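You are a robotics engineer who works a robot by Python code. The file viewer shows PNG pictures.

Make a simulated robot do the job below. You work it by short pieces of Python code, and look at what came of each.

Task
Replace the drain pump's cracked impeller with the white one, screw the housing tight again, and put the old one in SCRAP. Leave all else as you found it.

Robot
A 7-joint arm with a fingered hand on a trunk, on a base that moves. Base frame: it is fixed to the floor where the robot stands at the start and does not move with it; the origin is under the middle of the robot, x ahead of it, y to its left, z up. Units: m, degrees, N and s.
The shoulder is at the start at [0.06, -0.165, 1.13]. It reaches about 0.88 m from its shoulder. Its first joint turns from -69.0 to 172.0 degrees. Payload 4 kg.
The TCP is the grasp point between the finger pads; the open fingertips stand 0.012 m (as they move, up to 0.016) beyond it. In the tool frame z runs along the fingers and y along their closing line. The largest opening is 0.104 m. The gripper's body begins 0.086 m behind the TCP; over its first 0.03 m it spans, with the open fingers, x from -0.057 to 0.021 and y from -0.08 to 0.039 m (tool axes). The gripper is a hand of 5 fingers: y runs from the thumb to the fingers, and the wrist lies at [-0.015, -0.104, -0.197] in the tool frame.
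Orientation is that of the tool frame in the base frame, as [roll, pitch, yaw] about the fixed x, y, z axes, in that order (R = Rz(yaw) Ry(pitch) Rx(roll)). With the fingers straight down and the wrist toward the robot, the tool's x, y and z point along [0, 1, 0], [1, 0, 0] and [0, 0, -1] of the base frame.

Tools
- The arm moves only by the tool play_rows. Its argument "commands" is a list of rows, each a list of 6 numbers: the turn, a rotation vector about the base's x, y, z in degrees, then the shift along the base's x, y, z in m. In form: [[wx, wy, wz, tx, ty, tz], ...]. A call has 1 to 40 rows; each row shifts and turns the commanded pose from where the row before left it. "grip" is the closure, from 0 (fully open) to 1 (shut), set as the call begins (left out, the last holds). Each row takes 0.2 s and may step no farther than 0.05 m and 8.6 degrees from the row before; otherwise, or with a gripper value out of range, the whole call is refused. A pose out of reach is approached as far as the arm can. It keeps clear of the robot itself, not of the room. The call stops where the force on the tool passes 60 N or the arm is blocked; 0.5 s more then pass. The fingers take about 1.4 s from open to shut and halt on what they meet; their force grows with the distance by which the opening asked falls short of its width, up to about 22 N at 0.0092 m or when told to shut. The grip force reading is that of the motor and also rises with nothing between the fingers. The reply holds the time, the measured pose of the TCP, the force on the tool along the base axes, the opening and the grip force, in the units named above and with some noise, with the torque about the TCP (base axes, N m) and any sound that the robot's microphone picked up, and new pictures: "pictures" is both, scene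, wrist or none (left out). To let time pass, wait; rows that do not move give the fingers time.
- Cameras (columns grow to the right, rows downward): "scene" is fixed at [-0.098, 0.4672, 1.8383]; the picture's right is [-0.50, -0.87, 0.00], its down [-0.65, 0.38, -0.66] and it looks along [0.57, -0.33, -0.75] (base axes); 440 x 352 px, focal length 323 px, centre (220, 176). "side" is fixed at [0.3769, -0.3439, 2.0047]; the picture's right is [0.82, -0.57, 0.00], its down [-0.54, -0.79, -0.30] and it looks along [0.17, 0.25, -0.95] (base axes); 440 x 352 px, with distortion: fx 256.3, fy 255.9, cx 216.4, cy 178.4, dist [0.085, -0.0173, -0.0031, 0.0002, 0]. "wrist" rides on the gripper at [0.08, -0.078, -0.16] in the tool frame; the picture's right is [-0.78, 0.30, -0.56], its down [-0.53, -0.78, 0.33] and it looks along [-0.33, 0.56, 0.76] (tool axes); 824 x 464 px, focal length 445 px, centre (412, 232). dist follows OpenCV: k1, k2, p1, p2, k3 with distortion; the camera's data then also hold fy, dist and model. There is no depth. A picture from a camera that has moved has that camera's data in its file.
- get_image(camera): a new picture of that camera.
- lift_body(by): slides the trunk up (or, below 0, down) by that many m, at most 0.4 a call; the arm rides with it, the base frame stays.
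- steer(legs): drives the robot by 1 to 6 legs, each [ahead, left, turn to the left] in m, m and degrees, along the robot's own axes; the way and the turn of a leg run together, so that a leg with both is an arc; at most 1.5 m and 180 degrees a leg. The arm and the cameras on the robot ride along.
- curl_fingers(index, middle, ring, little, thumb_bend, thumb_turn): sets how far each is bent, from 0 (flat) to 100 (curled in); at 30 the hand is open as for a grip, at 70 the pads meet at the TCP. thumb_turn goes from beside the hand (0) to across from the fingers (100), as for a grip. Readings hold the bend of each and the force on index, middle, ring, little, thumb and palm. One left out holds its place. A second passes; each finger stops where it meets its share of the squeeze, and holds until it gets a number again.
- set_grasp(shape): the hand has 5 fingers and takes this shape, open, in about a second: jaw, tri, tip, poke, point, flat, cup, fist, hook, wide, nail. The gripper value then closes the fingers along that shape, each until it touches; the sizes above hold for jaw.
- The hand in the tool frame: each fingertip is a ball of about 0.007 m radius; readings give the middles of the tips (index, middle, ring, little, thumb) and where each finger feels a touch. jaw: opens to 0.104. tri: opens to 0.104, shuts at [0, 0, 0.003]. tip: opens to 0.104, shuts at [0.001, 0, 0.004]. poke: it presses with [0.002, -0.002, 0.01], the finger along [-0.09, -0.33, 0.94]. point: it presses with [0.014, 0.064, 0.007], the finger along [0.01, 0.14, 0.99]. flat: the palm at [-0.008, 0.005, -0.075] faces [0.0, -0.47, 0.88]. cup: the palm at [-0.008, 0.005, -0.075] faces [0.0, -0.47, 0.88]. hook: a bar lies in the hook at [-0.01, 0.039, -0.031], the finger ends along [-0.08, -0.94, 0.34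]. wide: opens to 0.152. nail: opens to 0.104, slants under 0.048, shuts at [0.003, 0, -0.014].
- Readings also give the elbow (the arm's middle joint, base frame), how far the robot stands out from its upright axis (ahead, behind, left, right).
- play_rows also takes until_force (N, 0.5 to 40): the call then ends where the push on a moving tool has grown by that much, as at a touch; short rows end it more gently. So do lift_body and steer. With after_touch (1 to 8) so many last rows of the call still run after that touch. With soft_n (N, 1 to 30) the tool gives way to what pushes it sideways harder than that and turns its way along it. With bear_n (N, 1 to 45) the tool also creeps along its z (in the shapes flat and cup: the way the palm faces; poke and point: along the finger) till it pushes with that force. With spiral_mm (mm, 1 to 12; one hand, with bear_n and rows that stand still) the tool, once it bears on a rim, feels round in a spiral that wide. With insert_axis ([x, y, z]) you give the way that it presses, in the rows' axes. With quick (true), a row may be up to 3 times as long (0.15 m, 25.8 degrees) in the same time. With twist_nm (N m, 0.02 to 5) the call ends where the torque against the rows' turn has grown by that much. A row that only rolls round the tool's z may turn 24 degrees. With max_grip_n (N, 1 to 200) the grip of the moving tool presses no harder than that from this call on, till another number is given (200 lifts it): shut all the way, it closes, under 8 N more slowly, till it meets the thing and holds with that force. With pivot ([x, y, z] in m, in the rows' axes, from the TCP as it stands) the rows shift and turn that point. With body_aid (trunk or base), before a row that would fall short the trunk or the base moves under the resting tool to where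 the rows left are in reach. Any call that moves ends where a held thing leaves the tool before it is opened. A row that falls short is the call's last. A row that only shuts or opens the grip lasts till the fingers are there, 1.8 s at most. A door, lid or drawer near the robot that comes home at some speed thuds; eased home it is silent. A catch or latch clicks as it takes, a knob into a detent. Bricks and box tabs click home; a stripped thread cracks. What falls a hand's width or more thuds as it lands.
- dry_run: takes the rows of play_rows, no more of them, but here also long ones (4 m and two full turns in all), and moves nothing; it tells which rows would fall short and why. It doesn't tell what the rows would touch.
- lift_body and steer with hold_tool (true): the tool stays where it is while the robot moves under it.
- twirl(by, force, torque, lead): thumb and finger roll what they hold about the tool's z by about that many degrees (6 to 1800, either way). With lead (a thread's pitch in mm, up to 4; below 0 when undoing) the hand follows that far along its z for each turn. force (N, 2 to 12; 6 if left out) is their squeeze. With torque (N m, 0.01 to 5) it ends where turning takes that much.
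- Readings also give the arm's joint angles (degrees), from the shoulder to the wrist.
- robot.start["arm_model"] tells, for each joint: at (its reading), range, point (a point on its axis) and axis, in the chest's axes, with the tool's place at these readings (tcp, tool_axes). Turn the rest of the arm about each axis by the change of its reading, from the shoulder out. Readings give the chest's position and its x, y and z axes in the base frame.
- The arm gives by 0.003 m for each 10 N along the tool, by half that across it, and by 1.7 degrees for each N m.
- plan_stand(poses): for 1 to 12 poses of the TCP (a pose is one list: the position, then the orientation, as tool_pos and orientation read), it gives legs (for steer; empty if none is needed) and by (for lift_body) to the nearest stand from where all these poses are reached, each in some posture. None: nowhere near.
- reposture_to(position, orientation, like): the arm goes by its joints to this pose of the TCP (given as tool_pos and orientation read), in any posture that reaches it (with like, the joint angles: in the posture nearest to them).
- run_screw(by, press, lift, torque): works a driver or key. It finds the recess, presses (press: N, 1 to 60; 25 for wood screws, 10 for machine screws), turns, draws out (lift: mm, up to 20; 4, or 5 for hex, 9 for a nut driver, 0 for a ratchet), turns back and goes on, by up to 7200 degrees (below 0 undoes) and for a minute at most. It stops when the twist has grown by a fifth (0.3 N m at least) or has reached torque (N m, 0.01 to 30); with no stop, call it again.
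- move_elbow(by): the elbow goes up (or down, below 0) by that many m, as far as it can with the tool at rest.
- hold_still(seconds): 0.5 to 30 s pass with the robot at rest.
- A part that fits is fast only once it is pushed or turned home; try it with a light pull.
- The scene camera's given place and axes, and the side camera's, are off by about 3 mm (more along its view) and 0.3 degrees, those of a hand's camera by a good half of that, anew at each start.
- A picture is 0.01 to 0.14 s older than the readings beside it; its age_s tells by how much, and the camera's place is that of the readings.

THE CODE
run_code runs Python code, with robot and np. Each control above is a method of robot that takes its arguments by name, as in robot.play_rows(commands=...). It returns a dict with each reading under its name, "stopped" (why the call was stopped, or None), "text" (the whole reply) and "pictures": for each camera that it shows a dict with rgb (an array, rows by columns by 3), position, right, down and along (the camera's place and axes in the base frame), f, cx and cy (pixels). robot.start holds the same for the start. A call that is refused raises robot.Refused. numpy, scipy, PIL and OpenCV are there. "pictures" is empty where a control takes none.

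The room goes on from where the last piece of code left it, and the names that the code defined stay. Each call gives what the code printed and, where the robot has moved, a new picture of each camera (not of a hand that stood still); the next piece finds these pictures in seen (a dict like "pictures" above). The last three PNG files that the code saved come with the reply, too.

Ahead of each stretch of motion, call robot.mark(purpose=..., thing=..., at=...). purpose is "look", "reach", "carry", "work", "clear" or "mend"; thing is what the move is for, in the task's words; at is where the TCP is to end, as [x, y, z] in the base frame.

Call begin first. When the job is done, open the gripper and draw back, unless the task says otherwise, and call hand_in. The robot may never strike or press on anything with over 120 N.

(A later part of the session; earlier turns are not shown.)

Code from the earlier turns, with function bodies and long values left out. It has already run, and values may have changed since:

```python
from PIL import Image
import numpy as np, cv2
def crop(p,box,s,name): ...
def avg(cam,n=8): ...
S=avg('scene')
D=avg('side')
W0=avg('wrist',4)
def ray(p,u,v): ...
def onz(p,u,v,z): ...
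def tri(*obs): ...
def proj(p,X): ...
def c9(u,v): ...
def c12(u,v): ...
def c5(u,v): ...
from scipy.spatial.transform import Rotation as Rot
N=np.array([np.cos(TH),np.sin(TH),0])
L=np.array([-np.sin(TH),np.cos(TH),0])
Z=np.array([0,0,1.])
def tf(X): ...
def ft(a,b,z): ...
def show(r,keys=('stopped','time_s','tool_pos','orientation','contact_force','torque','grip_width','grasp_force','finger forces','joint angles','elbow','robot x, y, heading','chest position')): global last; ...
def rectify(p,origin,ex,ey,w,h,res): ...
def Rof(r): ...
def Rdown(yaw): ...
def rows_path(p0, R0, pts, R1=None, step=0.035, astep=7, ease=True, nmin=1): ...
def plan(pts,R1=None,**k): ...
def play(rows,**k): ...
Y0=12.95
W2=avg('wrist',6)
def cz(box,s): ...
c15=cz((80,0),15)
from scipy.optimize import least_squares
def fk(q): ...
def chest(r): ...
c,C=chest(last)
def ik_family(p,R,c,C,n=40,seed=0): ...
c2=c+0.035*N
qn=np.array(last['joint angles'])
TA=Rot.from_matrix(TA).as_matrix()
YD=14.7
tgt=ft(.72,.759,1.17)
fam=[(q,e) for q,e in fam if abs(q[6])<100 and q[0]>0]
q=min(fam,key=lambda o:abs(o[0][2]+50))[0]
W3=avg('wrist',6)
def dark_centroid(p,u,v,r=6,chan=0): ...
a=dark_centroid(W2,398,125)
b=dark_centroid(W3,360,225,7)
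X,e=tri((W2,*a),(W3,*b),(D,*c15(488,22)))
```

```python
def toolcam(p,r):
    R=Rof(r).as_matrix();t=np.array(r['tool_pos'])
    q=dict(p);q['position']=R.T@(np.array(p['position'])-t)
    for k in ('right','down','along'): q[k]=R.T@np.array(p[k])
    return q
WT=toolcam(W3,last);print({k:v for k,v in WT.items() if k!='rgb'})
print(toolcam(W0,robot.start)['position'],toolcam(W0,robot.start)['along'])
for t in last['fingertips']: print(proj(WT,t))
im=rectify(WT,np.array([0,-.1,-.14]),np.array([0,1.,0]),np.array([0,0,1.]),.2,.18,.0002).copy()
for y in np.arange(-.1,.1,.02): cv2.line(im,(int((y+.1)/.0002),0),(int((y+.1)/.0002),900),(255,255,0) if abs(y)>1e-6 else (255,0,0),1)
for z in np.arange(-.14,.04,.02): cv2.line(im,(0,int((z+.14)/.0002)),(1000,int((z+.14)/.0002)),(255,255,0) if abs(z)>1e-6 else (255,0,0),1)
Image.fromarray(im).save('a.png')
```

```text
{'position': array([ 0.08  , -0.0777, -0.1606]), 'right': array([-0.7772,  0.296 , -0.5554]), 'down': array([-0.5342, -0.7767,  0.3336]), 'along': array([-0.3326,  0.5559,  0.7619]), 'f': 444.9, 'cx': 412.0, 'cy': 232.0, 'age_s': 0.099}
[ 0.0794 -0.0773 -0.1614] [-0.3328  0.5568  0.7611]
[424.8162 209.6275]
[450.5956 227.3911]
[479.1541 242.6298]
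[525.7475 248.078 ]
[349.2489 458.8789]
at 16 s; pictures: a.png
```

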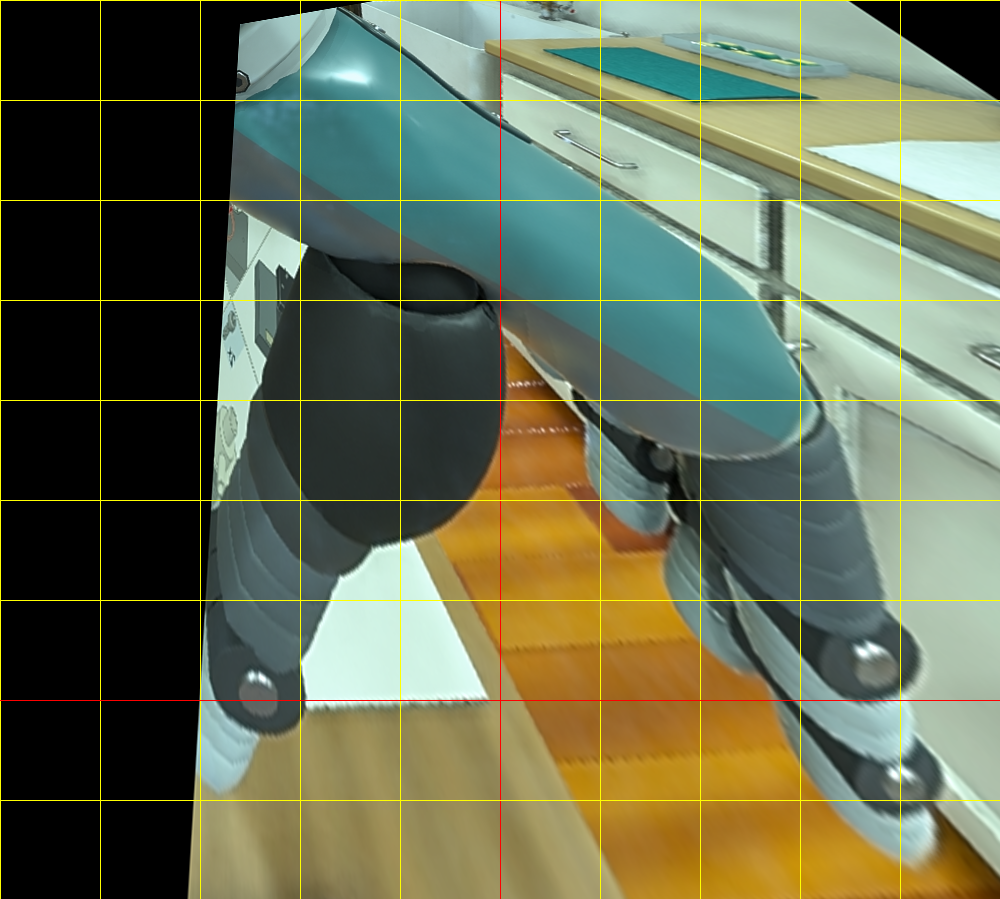

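```python
r=robot.set_grasp(shape='tri');show(r);print(r['fingertips'],r['bend'])
rows=plan([ft(.8385,.7575,1.12),ft(.8385,.7575,1.06),ft(.8385,.7575,.993)],Rdown(YD),step=.025)
r=play(rows,grip=0.2)
print(r['fingertips'])
W4=avg('wrist',4)
```

```text
stopped None
time_s 17.3
tool_pos [0.5314, 0.9005, 1.17]
orientation [-179.8, -0.2, 104.6]
contact_force [-0.4, 0.2, -0.2]
torque [0.01, 0.01, 0.0]
grip_width 0.1022
grasp_force 0.0
finger forces [0.1, 0.1, 0.0, 0.0, 0.1, 0.0]
joint angles [76.9, 24.6, -47.5, 76.3, 44.7, -90.8, 32.0]
elbow [0.2508, 0.6512, 1.2083]
robot x, y, heading [-0.1748, 0.8535, 12.4]
chest position [-0.1714, 0.8562, 1.2678]
table frame [0.7197 0.7585 1.17  ]
[[0.0079, 0.0581, 0.0031], [-0.0086, 0.0589, 0.0034], [-0.0253, -0.0077, -0.0508], [-0.0364, -0.0093, -0.0542], [0.0, -0.0586, 0.0025]] [31.0, 30.0, 92.0, 92.0, 30.0, 97.0]
stopped None
time_s 20.3
tool_pos [0.6473, 0.9276, 0.9928]
orientation [179.9, 0.0, 104.6]
contact_force [-0.2, -0.2, 0.1]
torque [-0.02, 0.0, -0.04]
grip_width 0.0825
grasp_force 0.1
finger forces [0.0, 0.1, 0.1, 0.0, 0.0, 0.0]
joint angles [77.0, 3.7, -47.7, 19.6, 40.4, -53.5, 10.6]
elbow [0.2466, 0.7736, 1.2068]
robot x, y, heading [-0.1748, 0.8535, 12.4]
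chest position [-0.1709, 0.8569, 1.2678]
* joints allow a turn about the tool's z of [20.0, 0.0]
table frame [0.8387 0.7589 0.9928]
[[0.0094, 0.0483, 0.0033], [-0.009, 0.0498, 0.004], [-0.0254, -0.0065, -0.056], [-0.0365, -0.0079, -0.0624], [-0.0002, -0.05, 0.0023]]
at 20 s; pictures: scene, wrist, side
```

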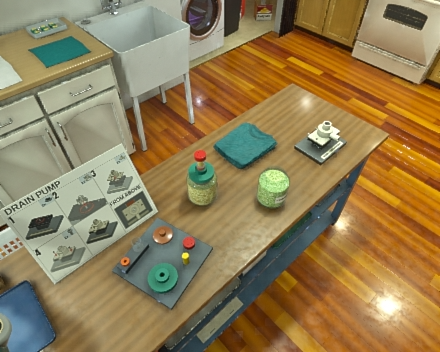

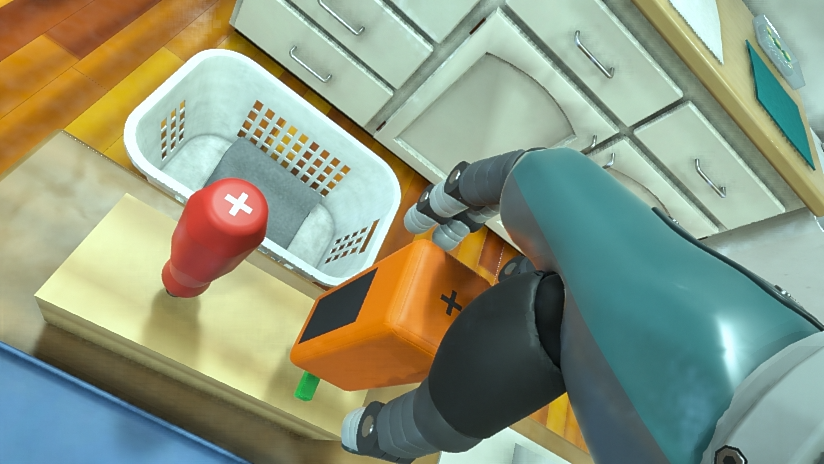

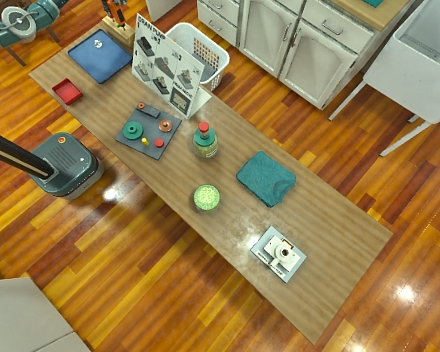

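```python
cc=dark_centroid(W4,451,302,13);print(cc)
crop(W4,(280,190,560,440),4,'a.png')
X,e=tri((W2,*a),(W3,*b),(W4,*cc));print(tf(X),e)
def intool(X,r=None):
    r=r or last
    return Rof(r).inv().apply(np.array(X)-np.array(r['tool_pos']))
print(intool(X))
X,e=tri((W2,*a),(W3,*b),(W4,*cc),(D,*c15(488,22)));print(tf(X),e,intool(X))
T4=toolcam(W4,last)
Image.fromarray(rectify(T4,np.array([.04,.04,-.033]),np.array([-1.,0,0]),np.array([0,-1.,0]),.08,.08,.0001)).save('b.png')
```

```text
(np.float64(453.8055432568848), np.float64(303.40764190206323))
[0.8389 0.7564 1.0247] [0.0004, 0.0006, 0.001]
[-0.0026  0.0002 -0.0319]
[0.8378 0.7568 1.0258] [0.0004, 0.001, 0.0009, 0.0007] [-0.0021 -0.0009 -0.033 ]
at 20 s; pictures: a.png, b.png
```

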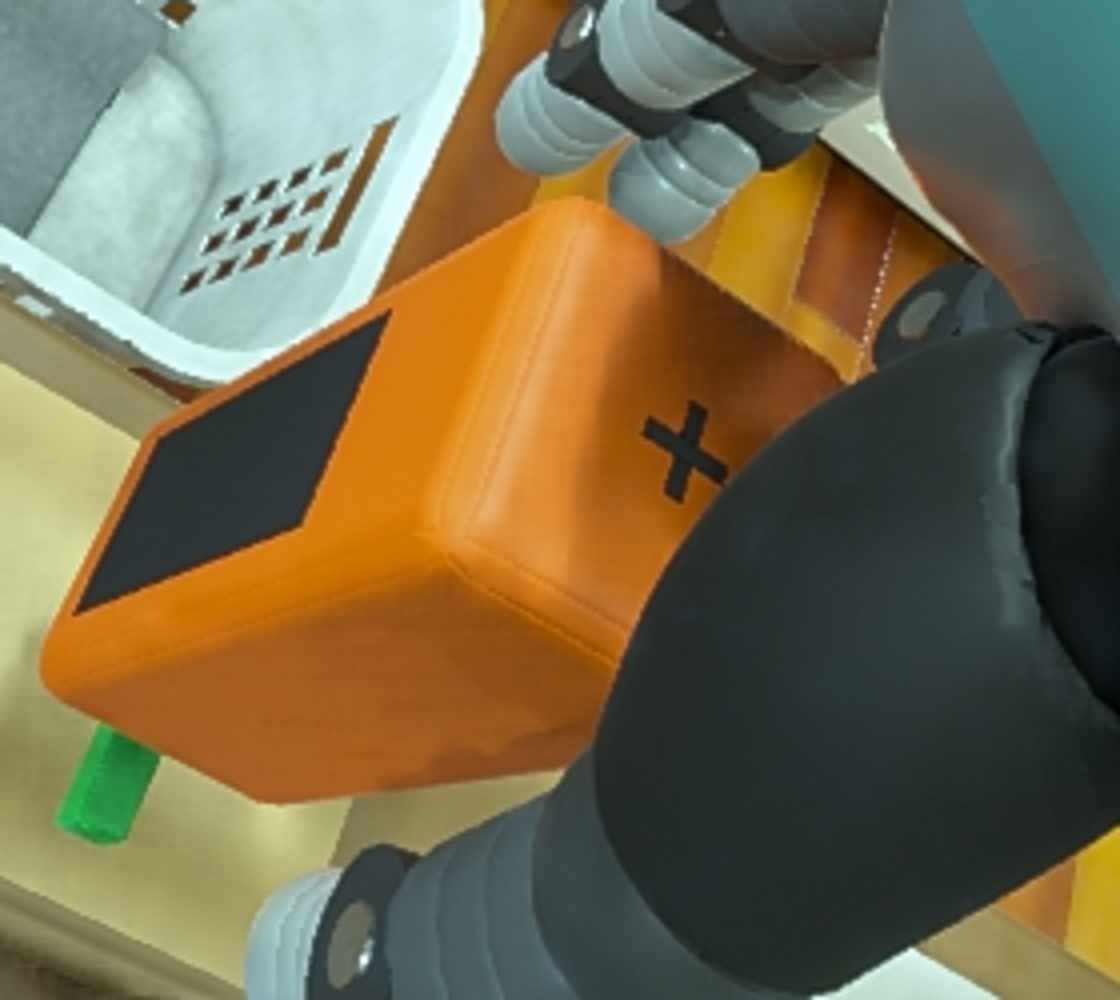

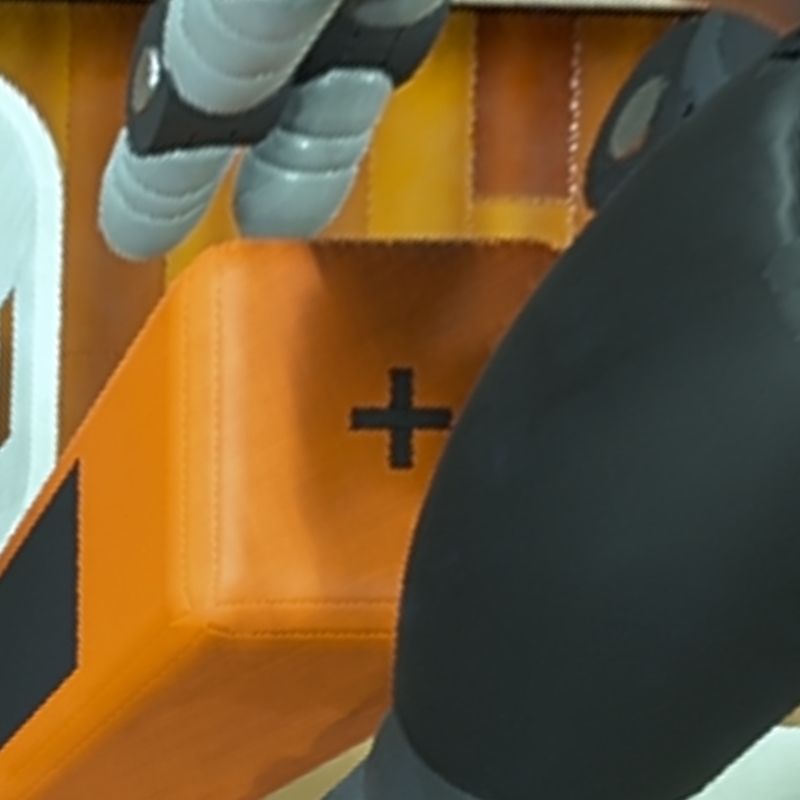

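```python
X,e=tri((W2,*a),(W3,*b),(W4,451.5,303));print(tf(X),e,intool(X))
r=play([[0]*6],grip=1.0)
print(r['text'])
W5=avg('wrist',4);r5=r
Image.fromarray(rectify(toolcam(W5,last),np.array([.04,.04,-.033]),np.array([-1.,0,0]),np.array([0,-1.,0]),.08,.08,.0001)).save('b.png')
```

```text
[0.8396 0.7563 1.0236] [0.0007, 0.0007, 0.0014] [-0.0027  0.0008 -0.0308]
stopped None
time_s 23.0
tool_pos [0.6472, 0.9275, 0.9929]
orientation [180.0, 0.0, 104.6]
contact_force [0.1, 0.8, -1.2]
torque [0.01, 0.02, -0.02]
grip_width 0.0342
grasp_force 21.6
finger forces [10.5, 9.9, 0.0, 0.0, 20.4, 0.0]
joint angles [77.1, 3.7, -47.7, 19.5, 40.4, -53.6, 10.6]
elbow [0.2483, 0.7752, 1.2035]
robot x, y, heading [-0.1748, 0.8535, 12.4]
chest position [-0.1709, 0.857, 1.2678]
* mean force [-0.11, -0.08, -0.18]
* touch [[0.0082, 0.0202, 0.004], [-0.0081, 0.02, 0.0037], None, None, [0.0002, -0.022, 0.0028]]
* joints allow a turn about the tool's z of [20.0, 0.0]
table frame [0.8386 0.7589 0.9929]
time_s: 23.0
tool_pos: [0.6472, 0.9275, 0.9929]
orientation: [180.0, 0.0, 104.6]
contact_force: [0.1, 0.8, -1.2]
mean force: [-0.11, -0.08, -0.18]
torque: [0.01, 0.02, -0.02]
grip_width: 0.0342
grasp_force: 21.6
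shape: tri
bend: [57.0, 57.0, 99.0, 100.0, 55.0, 100.0]
finger forces: [10.5, 9.9, 0.0, 0.0, 20.4, 0.0]
fingertips: [[0.0077, 0.0243, 0.0042], [-0.0076, 0.0239, 0.004], [-0.0243, -0.0065, -0.0619], [-0.036, -0.0067, -0.0672], [-0.0001, -0.0275, 0.0032]]
touch: [[0.0082, 0.0202, 0.004], [-0.0081, 0.02, 0.0037], -, -, [0.0002, -0.022, 0.0028]]
joint angles: [77.1, 3.7, -47.7, 19.5, 40.4, -53.6, 10.6]
elbow: [0.2483, 0.7752, 1.2035]
joints allow a turn about the tool's z of: [20.0, 0.0]
trunk travel left (down, up): [-0.765, 0.145]
robot x, y, heading: [-0.1748, 0.8535, 12.4]
stands out: [0.883, 0.24, 0.24, 0.248]
chest position: [-0.1709, 0.857, 1.2678]
chest axes: [[0.9766, 0.2148, -0.0039], [-0.2148, 0.9767, 0.0016], [0.0042, -0.0007, 1.0]]
at 23 s; pictures: scene, wrist, side, b.png
```

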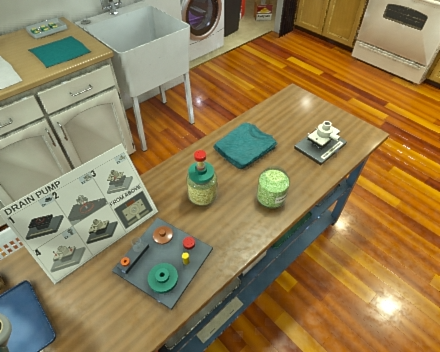

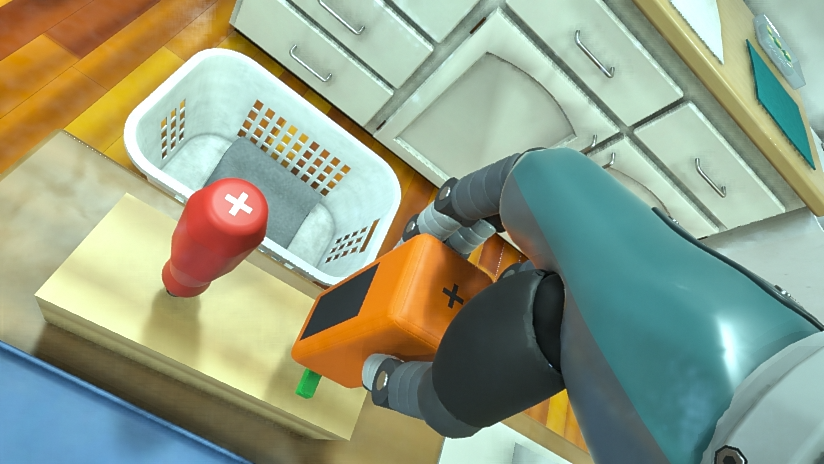

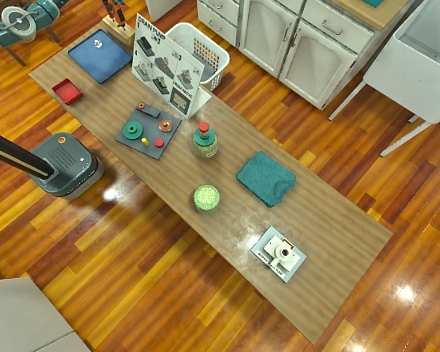

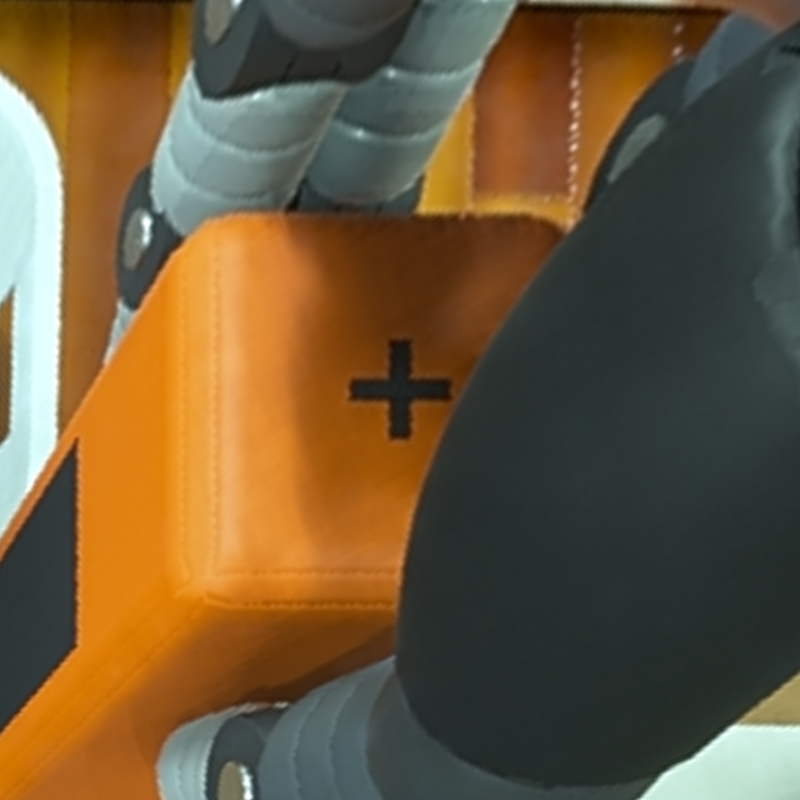

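```python
RACK_TCP=np.array(last['tool_pos']);RACK_R=Rof(last)
robot.mark(purpose='carry',thing='electric screwdriver, to the pump housing screws',at=[0.597,-0.421,1.07])
rows=[[0,0,0,0,0,d] for d in (.004,.008,.012,.016,.018,.018,.014,.006)]
r=play(rows);print(r['fingertips'])
W6=avg('wrist',4);r6=r;D6=avg('side',4)
crop(W6,(230,200,500,464),4,'a.png')
crop(D6,(80,0,150,60),15,'c.png')
```

```text
stopped None
time_s 25.8
tool_pos [0.6463, 0.9252, 1.089]
orientation [179.9, 0.0, 104.5]
contact_force [-0.4, 0.5, -3.0]
torque [0.02, 0.01, 0.02]
grip_width 0.0329
grasp_force 22.4
finger forces [10.2, 9.9, 0.1, 0.0, 20.3, 0.1]
joint angles [82.5, 7.3, -48.9, 28.8, 42.1, -64.8, 13.6]
elbow [0.2531, 0.7544, 1.2393]
robot x, y, heading [-0.1748, 0.8535, 12.4]
chest position [-0.1702, 0.8565, 1.2709]
* touch [[0.0087, 0.0206, 0.0034], [-0.0081, 0.0203, 0.0038], None, None, [0.0003, -0.0221, 0.0026]]
* joints allow a turn about the tool's z of [30.0, -10.0]
table frame [0.8372 0.7568 1.089 ]
[[0.0088, 0.0243, 0.0042], [-0.0076, 0.0239, 0.004], [-0.0248, -0.0057, -0.0649], [-0.0361, -0.0058, -0.0709], [-0.0001, -0.0275, 0.0032]]
at 26 s; pictures: scene, wrist, side, a.png, c.png
```

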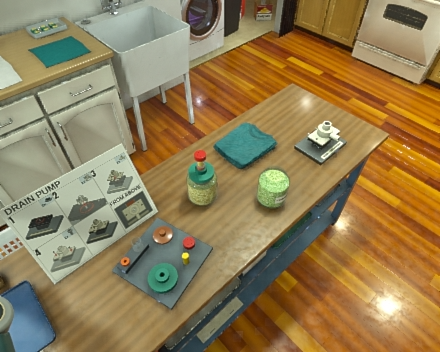

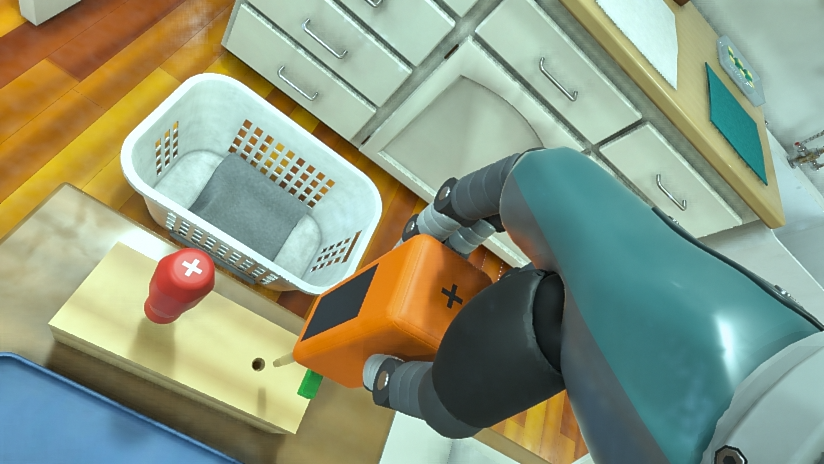

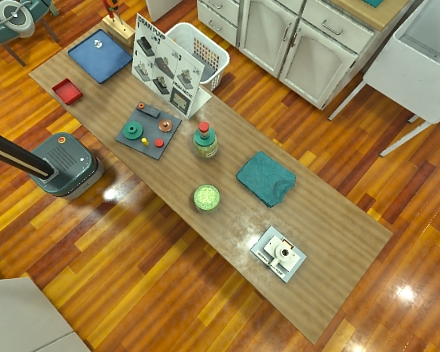

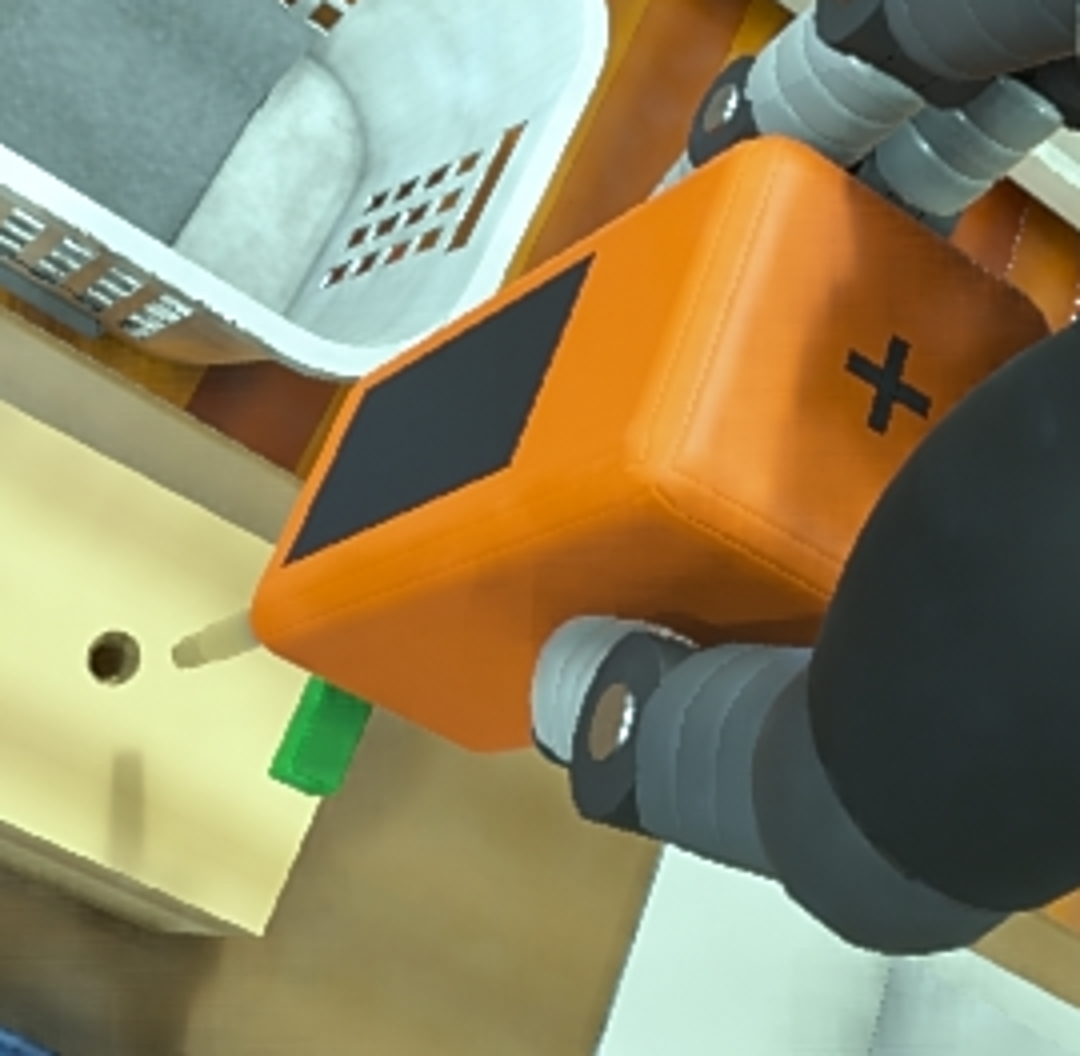

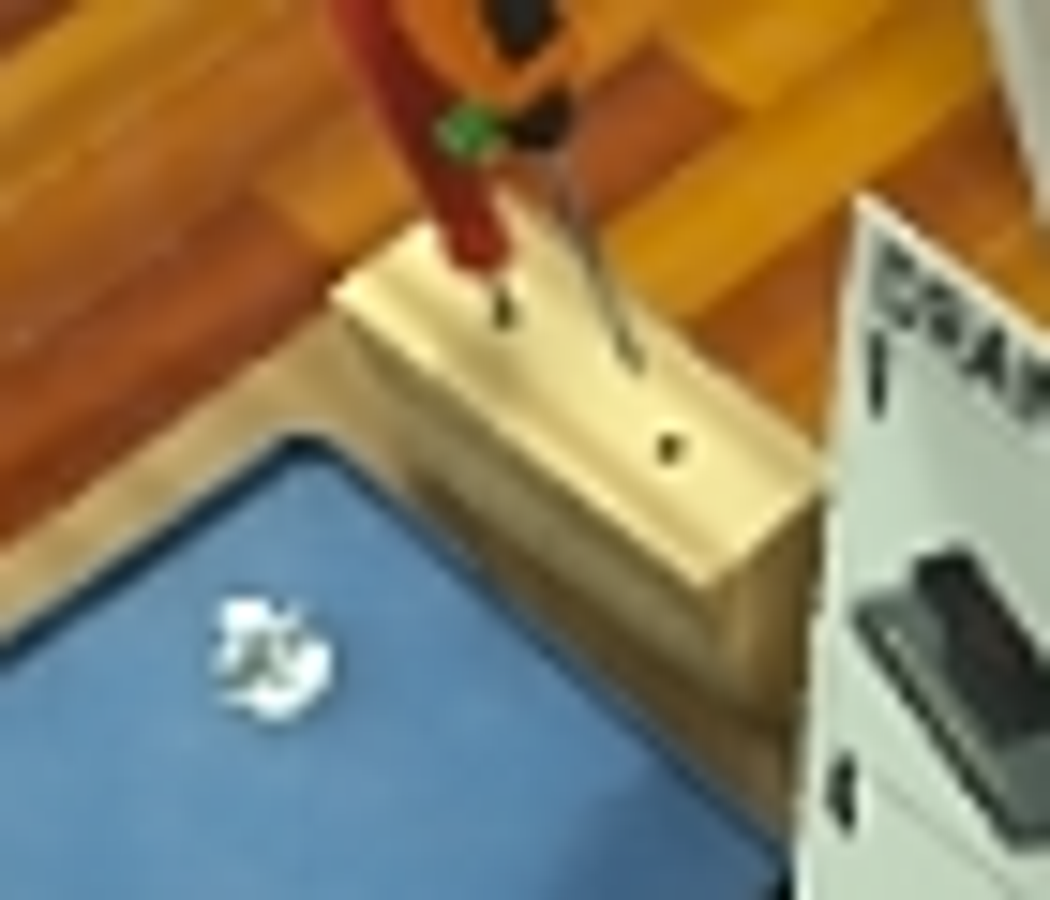

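```python
crop(W6,(245,345,335,405),12,'a.png')
T6=toolcam(W6,r6)
for z in (.17,.175,.18,.185,.19,.195): print(z,onz(T6,275.2,364.0,z))
X,e=tri((W6,275.2,364.0),(D6,*c15(640,372)));print('tip',tf(X),e,intool(X))
h=dark_centroid(W6,258,364,9);print(h)
X,e=tri((W6,*h),(D6,*c15(668,450)));print('hole',tf(X),e,intool(X))
print(tf(onz(W6,*h,.87)))
for n,(u2,u3,u6) in dict(FL=((205,146),(150,252.5),(49,323)),FR=((356.5,239.5),(324.5,323),(295.3,434))).items():
    X,e=tri((W2,*u2),(W3,*u3),(W6,*u6));print(n,tf(X),e)
X,e=tri((W2,333.5,199.5),(W3,270+195/8,180+868/8),(W4,280+90/4,190+827/4));print('green',tf(X),e,intool(X,r5))
```

```text
0.17 [-0.0021 -0.0027  0.17  ]
0.175 [-0.0033 -0.0015  0.175 ]
0.18 [-0.0046 -0.0004  0.18  ]
0.185 [-0.0058  0.0007  0.185 ]
0.19 [-0.0071  0.0019  0.19  ]
0.195 [-0.0083  0.003   0.195 ]
tip [0.838  0.7512 0.9043] [0.0004, 0.0004] [-0.0056  0.0003  0.1847]
(np.float64(258.10638239640923), np.float64(364.5341562209207))
hole [0.839  0.7553 0.87  ] [0.0009, 0.0009] [-0.0016  0.0014  0.219 ]
[0.8399 0.7551 0.87  ]
FL [0.7939 0.8879 0.8734] [0.0059, 0.0135, 0.008]
FR [0.8072 0.7011 0.87  ] [0.0008, 0.0016, 0.0008]
green [0.8083 0.7563 0.9101] [0.0008, 0.0007, 0.0015] [-0.0017 -0.0304  0.0828]
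at 26 s; pictures: a.png
```

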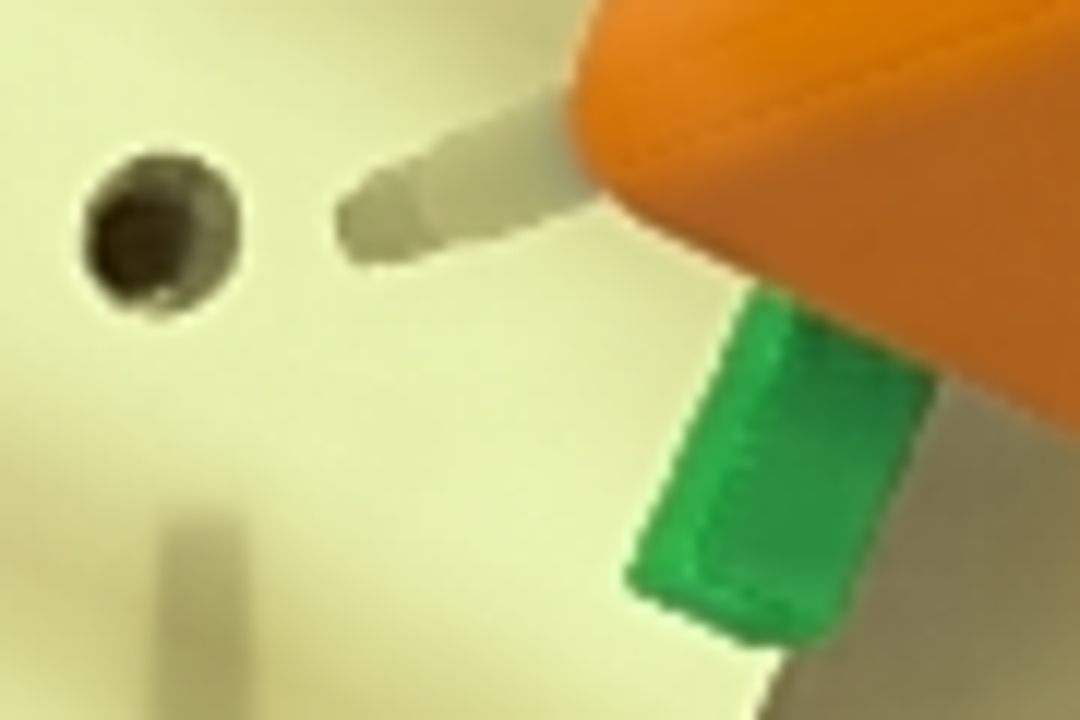

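```python
Cw=Rot.from_euler('z',12.95,degrees=True).as_matrix()
def sweep(p,R,c,C,qs):
    # follow the self-motion by fixing joint 3
    pc=C.T@(p-c);Rc=C.T@R.as_matrix();out=[]
    for q3 in (0,-20,-40,-60,-80):
        def f(x):
            q=np.r_[x[:2],q3,x[2:]];a,B,_=fk(q);return np.r_[(a-pc)*1000,Rot.from_matrix(B@Rc.T).as_rotvec(degrees=True)*3]
        s=least_squares(f,np.r_[qs[:2],qs[3:]],max_nfev=80)
        q=np.r_[s.x[:2],q3,s.x[2:]];out.append((q.round(0),tf(c+C@fk(q)[2][3]).round(2),round(s.cost,1)))
    return out
qs=np.array([40,20,-40,100,30,-90,30.])
for ab in ((0.0,-0.40),):
  for h in (1.41,):
    for p in ((.487,-.55,1.17),(.487,-.545,1.08),(.487,-.655,1.08),(.49,-.6,.90),(.49,-.78,.84)):
        print(ab,h,p)
        for o in sweep(ft(*p),Rdown(Y0),ft(*ab,h),Cw,qs): print('   ',*o)
```

```text
(0.0, -0.4) 1.41 (0.487, -0.55, 1.17)
    [  22.    1.    0.  128.    2. -112.    1.] [ 0.2  -0.57  1.1 ] 0.0
    [  27.   33.  -20.  128.   27. -104.   35.] [ 0.21 -0.74  1.16] 0.0
    [ 40.  50. -40. 128.  39. -92.  53.] [ 0.22 -0.81  1.25] 0.0
    [ 56.  58. -60. 128.  44. -84.  63.] [ 0.23 -0.84  1.31] 0.0
    [ 74.  61. -80. 128.  47. -77.  70.] [ 0.23 -0.85  1.36] 0.0
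(0.0, -0.4) 1.41 (0.487, -0.545, 1.08)
    [  9.  -0.   0. 123.  -0. -95.  -0.] [ 0.13 -0.56  1.08] 0.0
    [ 14.  29. -20. 123.  17. -90.  31.] [ 0.15 -0.72  1.12] 0.0
    [ 27.  46. -40. 123.  26. -83.  51.] [ 0.18 -0.8   1.2 ] 0.0
    [ 42.  55. -60. 123.  30. -76.  63.] [ 0.21 -0.83  1.26] 0.0
    [ 59.  58. -80. 123.  32. -71.  72.] [ 0.23 -0.84  1.31] 0.0
(0.0, -0.4) 1.41 (0.487, -0.655, 1.08)
    [  6.  33.   0. 120.  28. -85.  16.] [ 0.11 -0.75  1.13] 0.0
    [ 12.  57. -20. 120.  37. -71.  38.] [ 0.12 -0.84  1.23] 0.0
    [ 25.  68. -40. 120.  39. -63.  49.] [ 0.13 -0.87  1.29] 0.0
    [ 41.  72. -60. 120.  40. -58.  56.] [ 0.15 -0.88  1.33] 0.0
    [ 59.  74. -80. 120.  40. -54.  61.] [ 0.16 -0.88  1.36] 0.0
(0.0, -0.4) 1.41 (0.49, -0.6, 0.9)
    [ -2.  10.   0. 100.   9. -60.   2.] [ 0.07 -0.62  1.08] 0.0
    [  1.  30. -20. 100.  13. -56.  27.] [ 0.09 -0.73  1.11] 0.0
    [ 11.  44. -40. 100.  14. -52.  47.] [ 0.12 -0.79  1.16] 0.0
    [ 24.  51. -60. 100.  14. -49.  62.] [ 0.16 -0.82  1.21] 0.0
    [ 39.  54. -80. 100.  13. -47.  75.] [ 0.2  -0.83  1.25] 0.0
(0.0, -0.4) 1.41 (0.49, -0.78, 0.84)
    [  0.  32.   0.  75.  40. -41. -12.] [ 0.08 -0.74  1.12] 0.0
    [  3.  45. -20.  75.  44. -32.   6.] [ 0.09 -0.8   1.17] 0.0
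    [ 11.  54. -40.  75.  42. -24.  23.] [ 0.12 -0.83  1.21] 0.0
    [ 22.  59. -60.  75.  36. -19.  40.] [ 0.14 -0.84  1.24] 0.0
    [ 35.  61. -80.  75.  25. -15.  61.] [ 0.17 -0.85  1.26] 0.0
at 26 s; pictures: none, as the robot has not moved
```

```python
TIP=np.array([-.005,0,.183])
def base_tf(r=None):
    r=r or last
    x,y,h=r['robot x, y, heading'];t=tf(np.array([x,y,0]));return t[0],t[1],h
def leg_to(a,b,h=12.95):
    a0,b0,h0=base_tf()
    d=Rot.from_euler('z',-(h0+h)/2+12.95,degrees=True).apply([a-a0,b-b0,0])
    return [float(d[0]),float(d[1]),float(h-h0)]
r=robot.lift_body(by=0.125);show(r)
r=play(plan([ft(.52,.757,1.17)],Rdown(Y0),step=.04))
leg=leg_to(0.0,-0.38);print(leg)
r=robot.steer(legs=[leg]);show(r);print(base_tf())
W7=avg('wrist',6);r7=r
```

```text
stopped None
time_s 27.9
tool_pos [0.6481, 0.9237, 1.2125]
orientation [179.9, 0.0, 104.6]
contact_force [-0.1, 0.0, -2.8]
torque [0.02, -0.03, -0.01]
grip_width 0.0329
grasp_force 22.2
finger forces [10.4, 9.8, 0.0, 0.1, 20.2, 0.1]
joint angles [82.7, 7.3, -49.4, 28.4, 42.7, -64.6, 13.5]
elbow [0.2557, 0.7561, 1.3621]
robot x, y, heading [-0.1748, 0.8535, 12.4]
chest position [-0.1696, 0.8578, 1.3948]
* touch [[0.0093, 0.0197, 0.004], [-0.0075, 0.019, 0.0033], None, None, [0.001, -0.022, 0.0029]]
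table frame [0.8386 0.755  1.2125]
stopped None
time_s 31.2
tool_pos [0.337, 0.8571, 1.1716]
orientation [179.9, -0.1, 103.1]
contact_force [0.2, 0.3, -3.5]
torque [0.01, 0.02, 0.0]
grip_width 0.0328
grasp_force 22.0
finger forces [10.2, 9.9, 0.0, 0.0, 20.1, 0.0]
joint angles [50.3, 43.9, -48.5, 126.0, 38.5, -96.9, 57.6]
elbow [0.1637, 0.5334, 1.2394]
robot x, y, heading [-0.1747, 0.8535, 12.4]
chest position [-0.1716, 0.8547, 1.3948]
* touch [[0.0092, 0.0197, 0.0041], [-0.0085, 0.02, 0.0037], None, None, [0.0012, -0.0221, 0.003]]
* joints allow a turn about the tool's z of [100.0, -230.0]
table frame [0.5205 0.7598 1.1716]
[-0.015008930165206921, -1.2510289158022385, 0.5499999999999989]
stopped None
time_s 39.4
tool_pos [0.5949, -0.3611, 1.1712]
orientation [179.8, -0.1, 103.3]
contact_force [-0.7, 0.5, -2.7]
torque [0.01, -0.03, 0.01]
grip_width 0.032
grasp_force 21.8
finger forces [10.3, 10.9, 0.1, 0.1, 21.1, 0.1]
joint angles [50.4, 43.7, -48.5, 125.9, 38.4, -97.0, 57.7]
elbow [0.4264, -0.6812, 1.2377]
robot x, y, heading [0.0773, -0.3642, 13.0]
chest position [0.0854, -0.3662, 1.3956]
* touch [[0.0093, 0.0199, 0.0044], [-0.0095, 0.0198, 0.0044], None, None, [-0.0003, -0.0219, 0.0039]]
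table frame [ 0.4988 -0.4852  1.1712]
(np.float64(-0.006283512354755987), np.float64(-0.3722599192398876), 13.0)
at 39 s; pictures: scene, wrist, side
```

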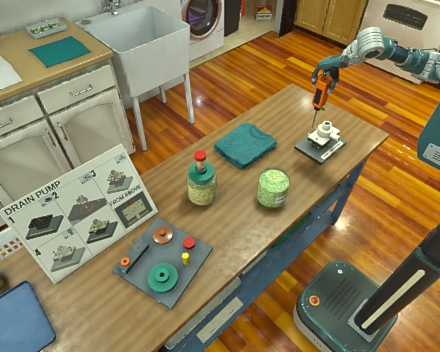

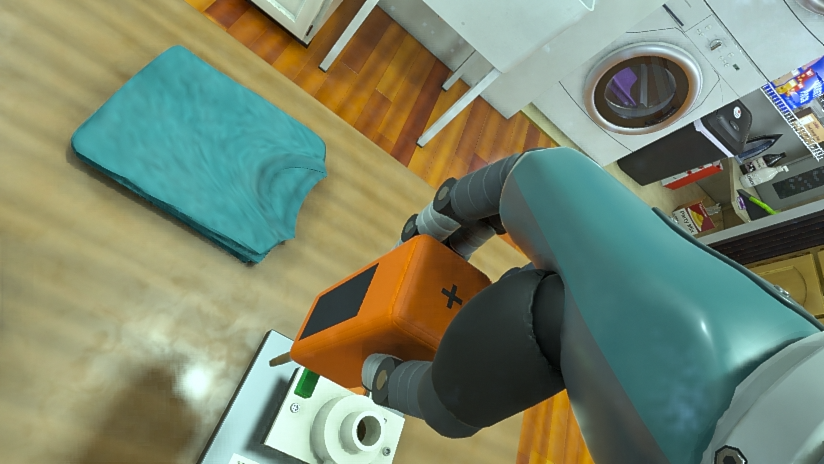

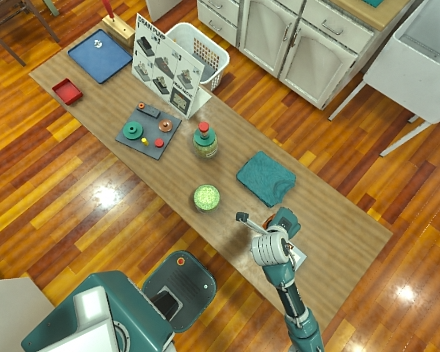

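```python
S7=avg('scene',8)
crop(W7,(255,330,415,464),8,'a.png')
crop(S7,(290,55,370,165),10,'b.png')
crop(W0,(418,88,450,120),25,'c.png')
```

```text
at 39 s; pictures: a.png, b.png, c.png
```

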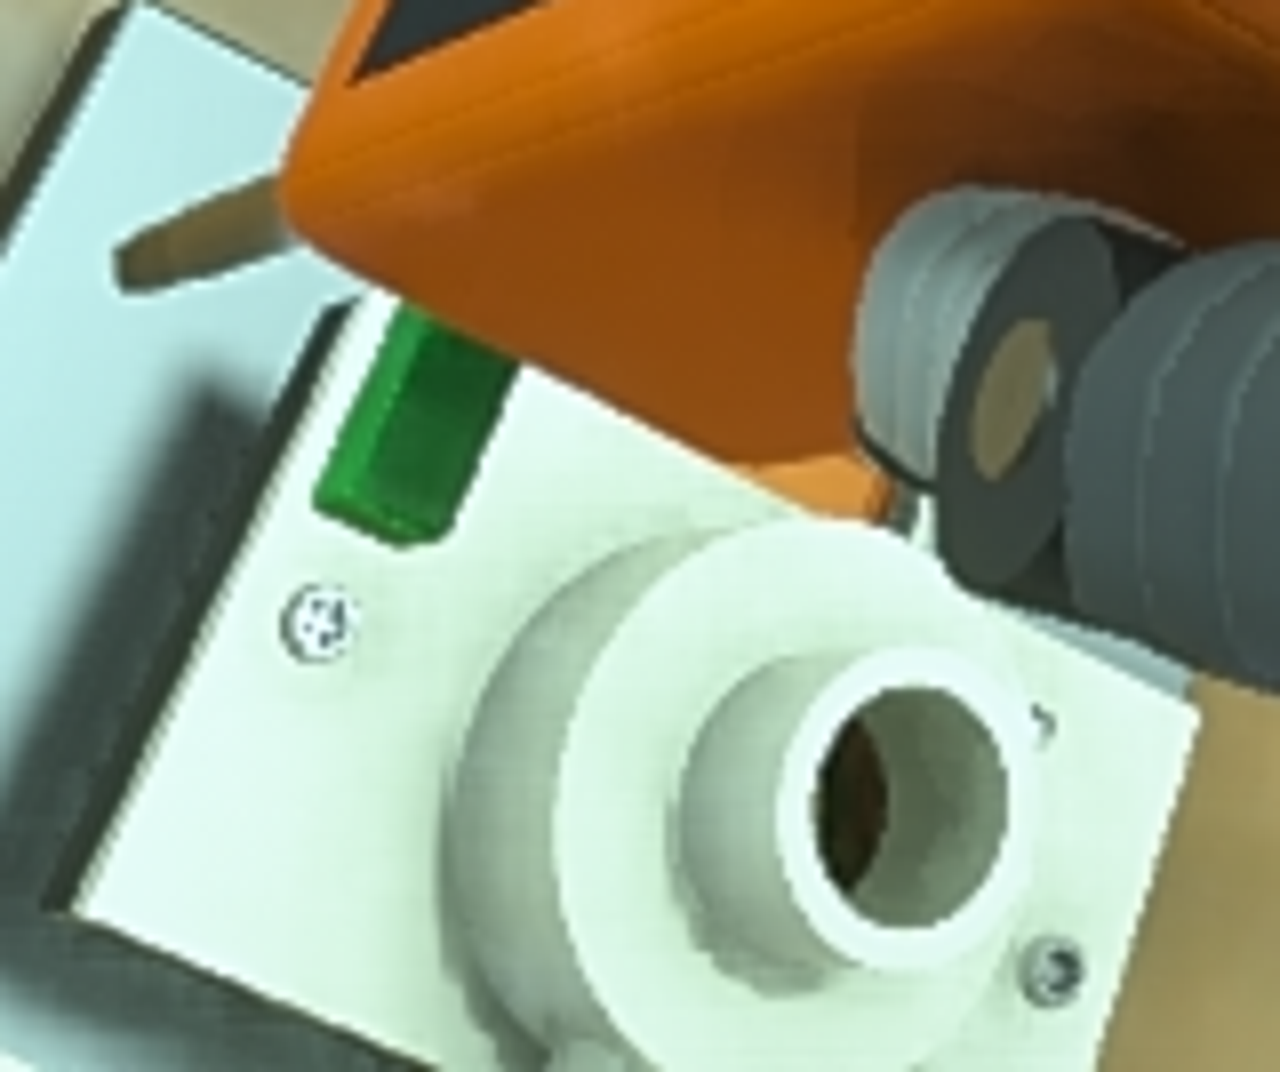

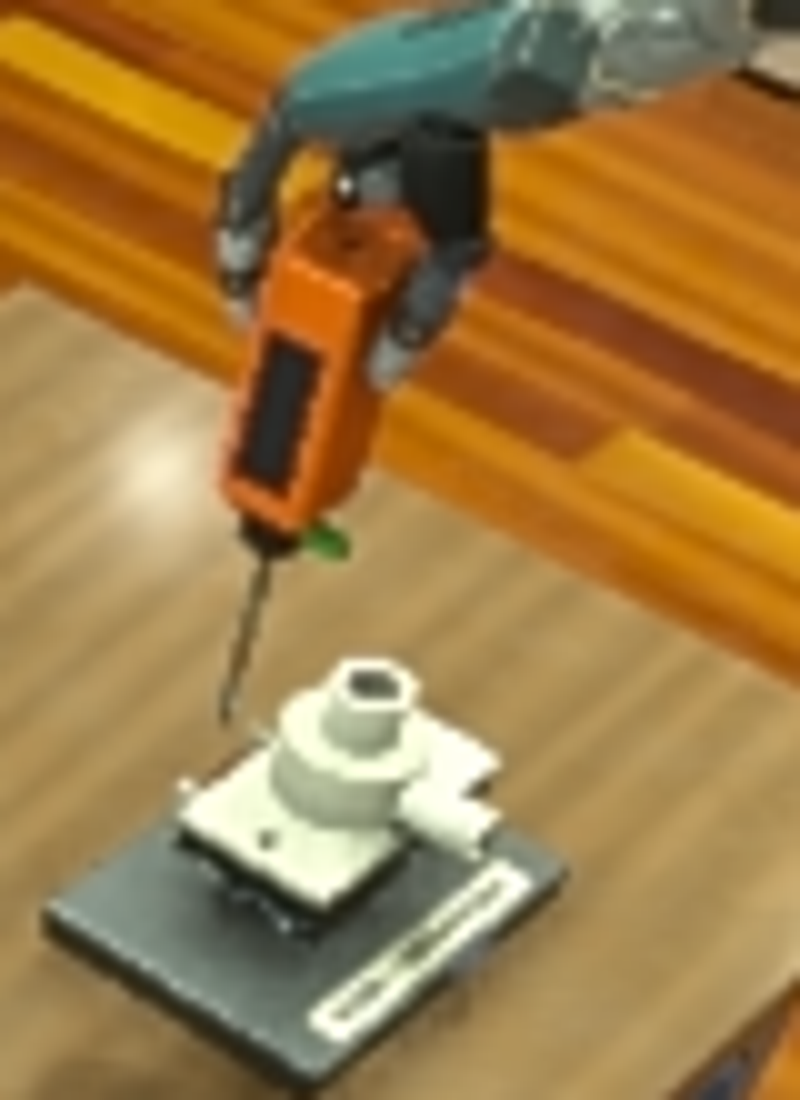

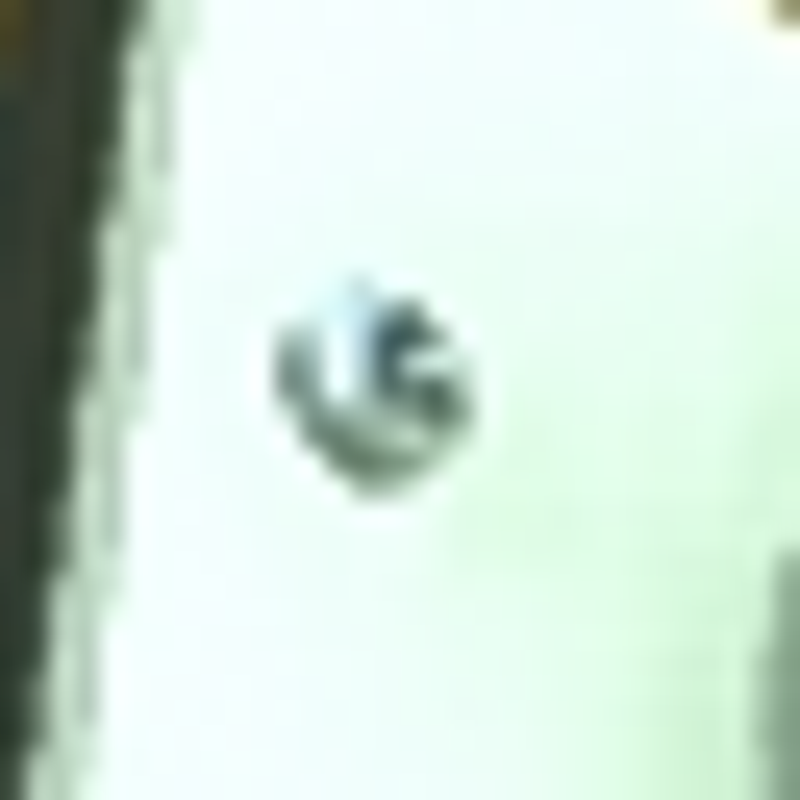

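```python
c8=cz((255,330),8);c5n=cz((340,50),5);c10=cz((290,55),10);c12n=cz((240,215),12);c12s=cz((280,100),12)
obs=dict(
 s1=[(W0,418+385/25,88+375/25),(W7,*c8(322,622))],
 s2=[(W0,*c5n(827,479)),(W7,*c8(1053,970))],
 top=[(W0,*c5n(819,248)),(W7,*c8(910,808))],
 fl=[(W0,*c5n(393,380)),(W7,*c8(78,908))],
 bl=[(W0,*c5n(438,128)),(W7,*c8(372,283))],
 br=[(W0,*c5n(855,381)),(W7,*c8(1202,713))],
 basebl=[(W0,*c5n(211,106)),(W7,*c8(140,0))])
ex=dict(s1=[(D,*c12n(367,342)),(S,*c12s(442,466))],top=[(D,*c12n(543,450)),(S,*c12s(568,281))],fl=[(D,*c12n(287,405)),(S,*c12s(507,548))],basebl=[(D,*c12n(375,125)),(S,*c12s(172,550))])
G={}
for n,o in obs.items():
    X,e=tri(*o);G[n]=X;print(n,tf(X),e)
    if n in ex:
        X,e=tri(*(o+ex[n]));print('    all',tf(X),e)
        print('    resid px',[(proj(p,G[n])-np.array([u,v])).round(2) for p,u,v in ex[n]])
T7=toolcam(W7,r7)
for z in (.175,.18,.185): print(z,onz(T7,*c8(128,267),z))
X,e=tri((W7,*c8(128,267)),(S7,*c10(224,722)));print('tip',tf(X),e,intool(X))
X,e=tri((W7,*c8(370,510)),(S7,*c10(342,548)));print('green',tf(X),e,intool(X))
```

```text
s1 [ 0.4961 -0.5516  0.8852] [0.0002, 0.0002]
    all [ 0.4923 -0.5485  0.8863] [0.0022, 0.0044, 0.0036, 0.0031]
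    resid px [array([ 1.97, -0.22]), array([-0.34, -1.32])]
s2 [ 0.4963 -0.6629  0.8853] [0.0001, 0.0001]
top [ 0.4956 -0.6068  0.9403] [0.0002, 0.0002]
    all [ 0.4932 -0.6047  0.9401] [0.0016, 0.003, 0.0016, 0.0031]
    resid px [array([ 1.21, -0.06]), array([-0.23, -1.25])]
fl [ 0.4589 -0.5404  0.8798] [0.0006, 0.0006]
    all [ 0.4569 -0.5401  0.877 ] [0.0034, 0.0026, 0.0013, 0.0044]
    resid px [array([ 0.7 , -0.54]), array([-0.47, -1.74])]
bl [ 0.5346 -0.5406  0.8821] [0.0001, 0.0001]
br [ 0.534  -0.6728  0.885 ] [0.0006, 0.0006]
basebl [ 0.5701 -0.5091  0.8219] [0.0008, 0.0008]
    all [ 0.5684 -0.5075  0.8193] [0.0032, 0.0035, 0.0026, 0.0041]
    resid px [array([ 1.16, -0.27]), array([ 0.13, -1.68])]
0.175 [ 0.0002 -0.0029  0.175 ]
0.18 [-0.001  -0.0017  0.18  ]
0.185 [-0.0022 -0.0006  0.185 ]
tip [ 0.4988 -0.4894  0.9788] [0.0018, 0.0018] [-0.0045 -0.0007  0.1924]
green [ 0.4687 -0.487   1.0834] [0.0007, 0.0007] [-0.0017 -0.0304  0.0877]
at 39 s; pictures: none, as the robot has not moved
```

```python
TIP=onz(T7,*c8(128,267),.184)
S1=G['s1'].copy();S2=G['s2'].copy()
Rw=Rdown(Y0)
robot.mark(purpose='work',thing='left housing screw: undo',at=list(map(float,S1+[0,0,.19])))
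tg=S1+[0,0,.02]-Rw.apply(TIP)
r=play(plan([tg+[0,0,.04],tg],Rw,step=.025))
W8=avg('wrist',6);r8=r;S8=avg('scene',8)
crop(W8,(235,325,335,405),12,'a.png')
crop(S8,(290,85,350,165),12,'b.png')
print(proj(W8,S1),proj(W8,np.array(r['tool_pos'])+Rof(r).apply(TIP)))
```

```text
stopped None
time_s 41.1
tool_pos [0.6067, -0.4226, 1.0894]
orientation [179.8, 0.0, 103.0]
contact_force [0.0, -0.7, -3.0]
torque [0.0, 0.01, 0.0]
grip_width 0.032
grasp_force 22.0
finger forces [10.3, 10.8, 0.1, 0.0, 21.1, 0.0]
joint angles [36.4, 55.0, -47.2, 123.2, 33.8, -78.5, 54.5]
elbow [0.3652, -0.7392, 1.2364]
robot x, y, heading [0.0772, -0.364, 13.0]
chest position [0.0846, -0.3645, 1.394]
* touch [[0.0082, 0.0202, 0.0034], [-0.0093, 0.0195, 0.004], None, None, [0.0012, -0.0218, 0.0037]]
* joints allow a turn about the tool's z of [110.0, -220.0]
table frame [ 0.4966 -0.5478  1.0894]
[264.2384 368.5186] [270.4024 364.3393]
at 41 s; pictures: scene, wrist, side, a.png, b.png
```

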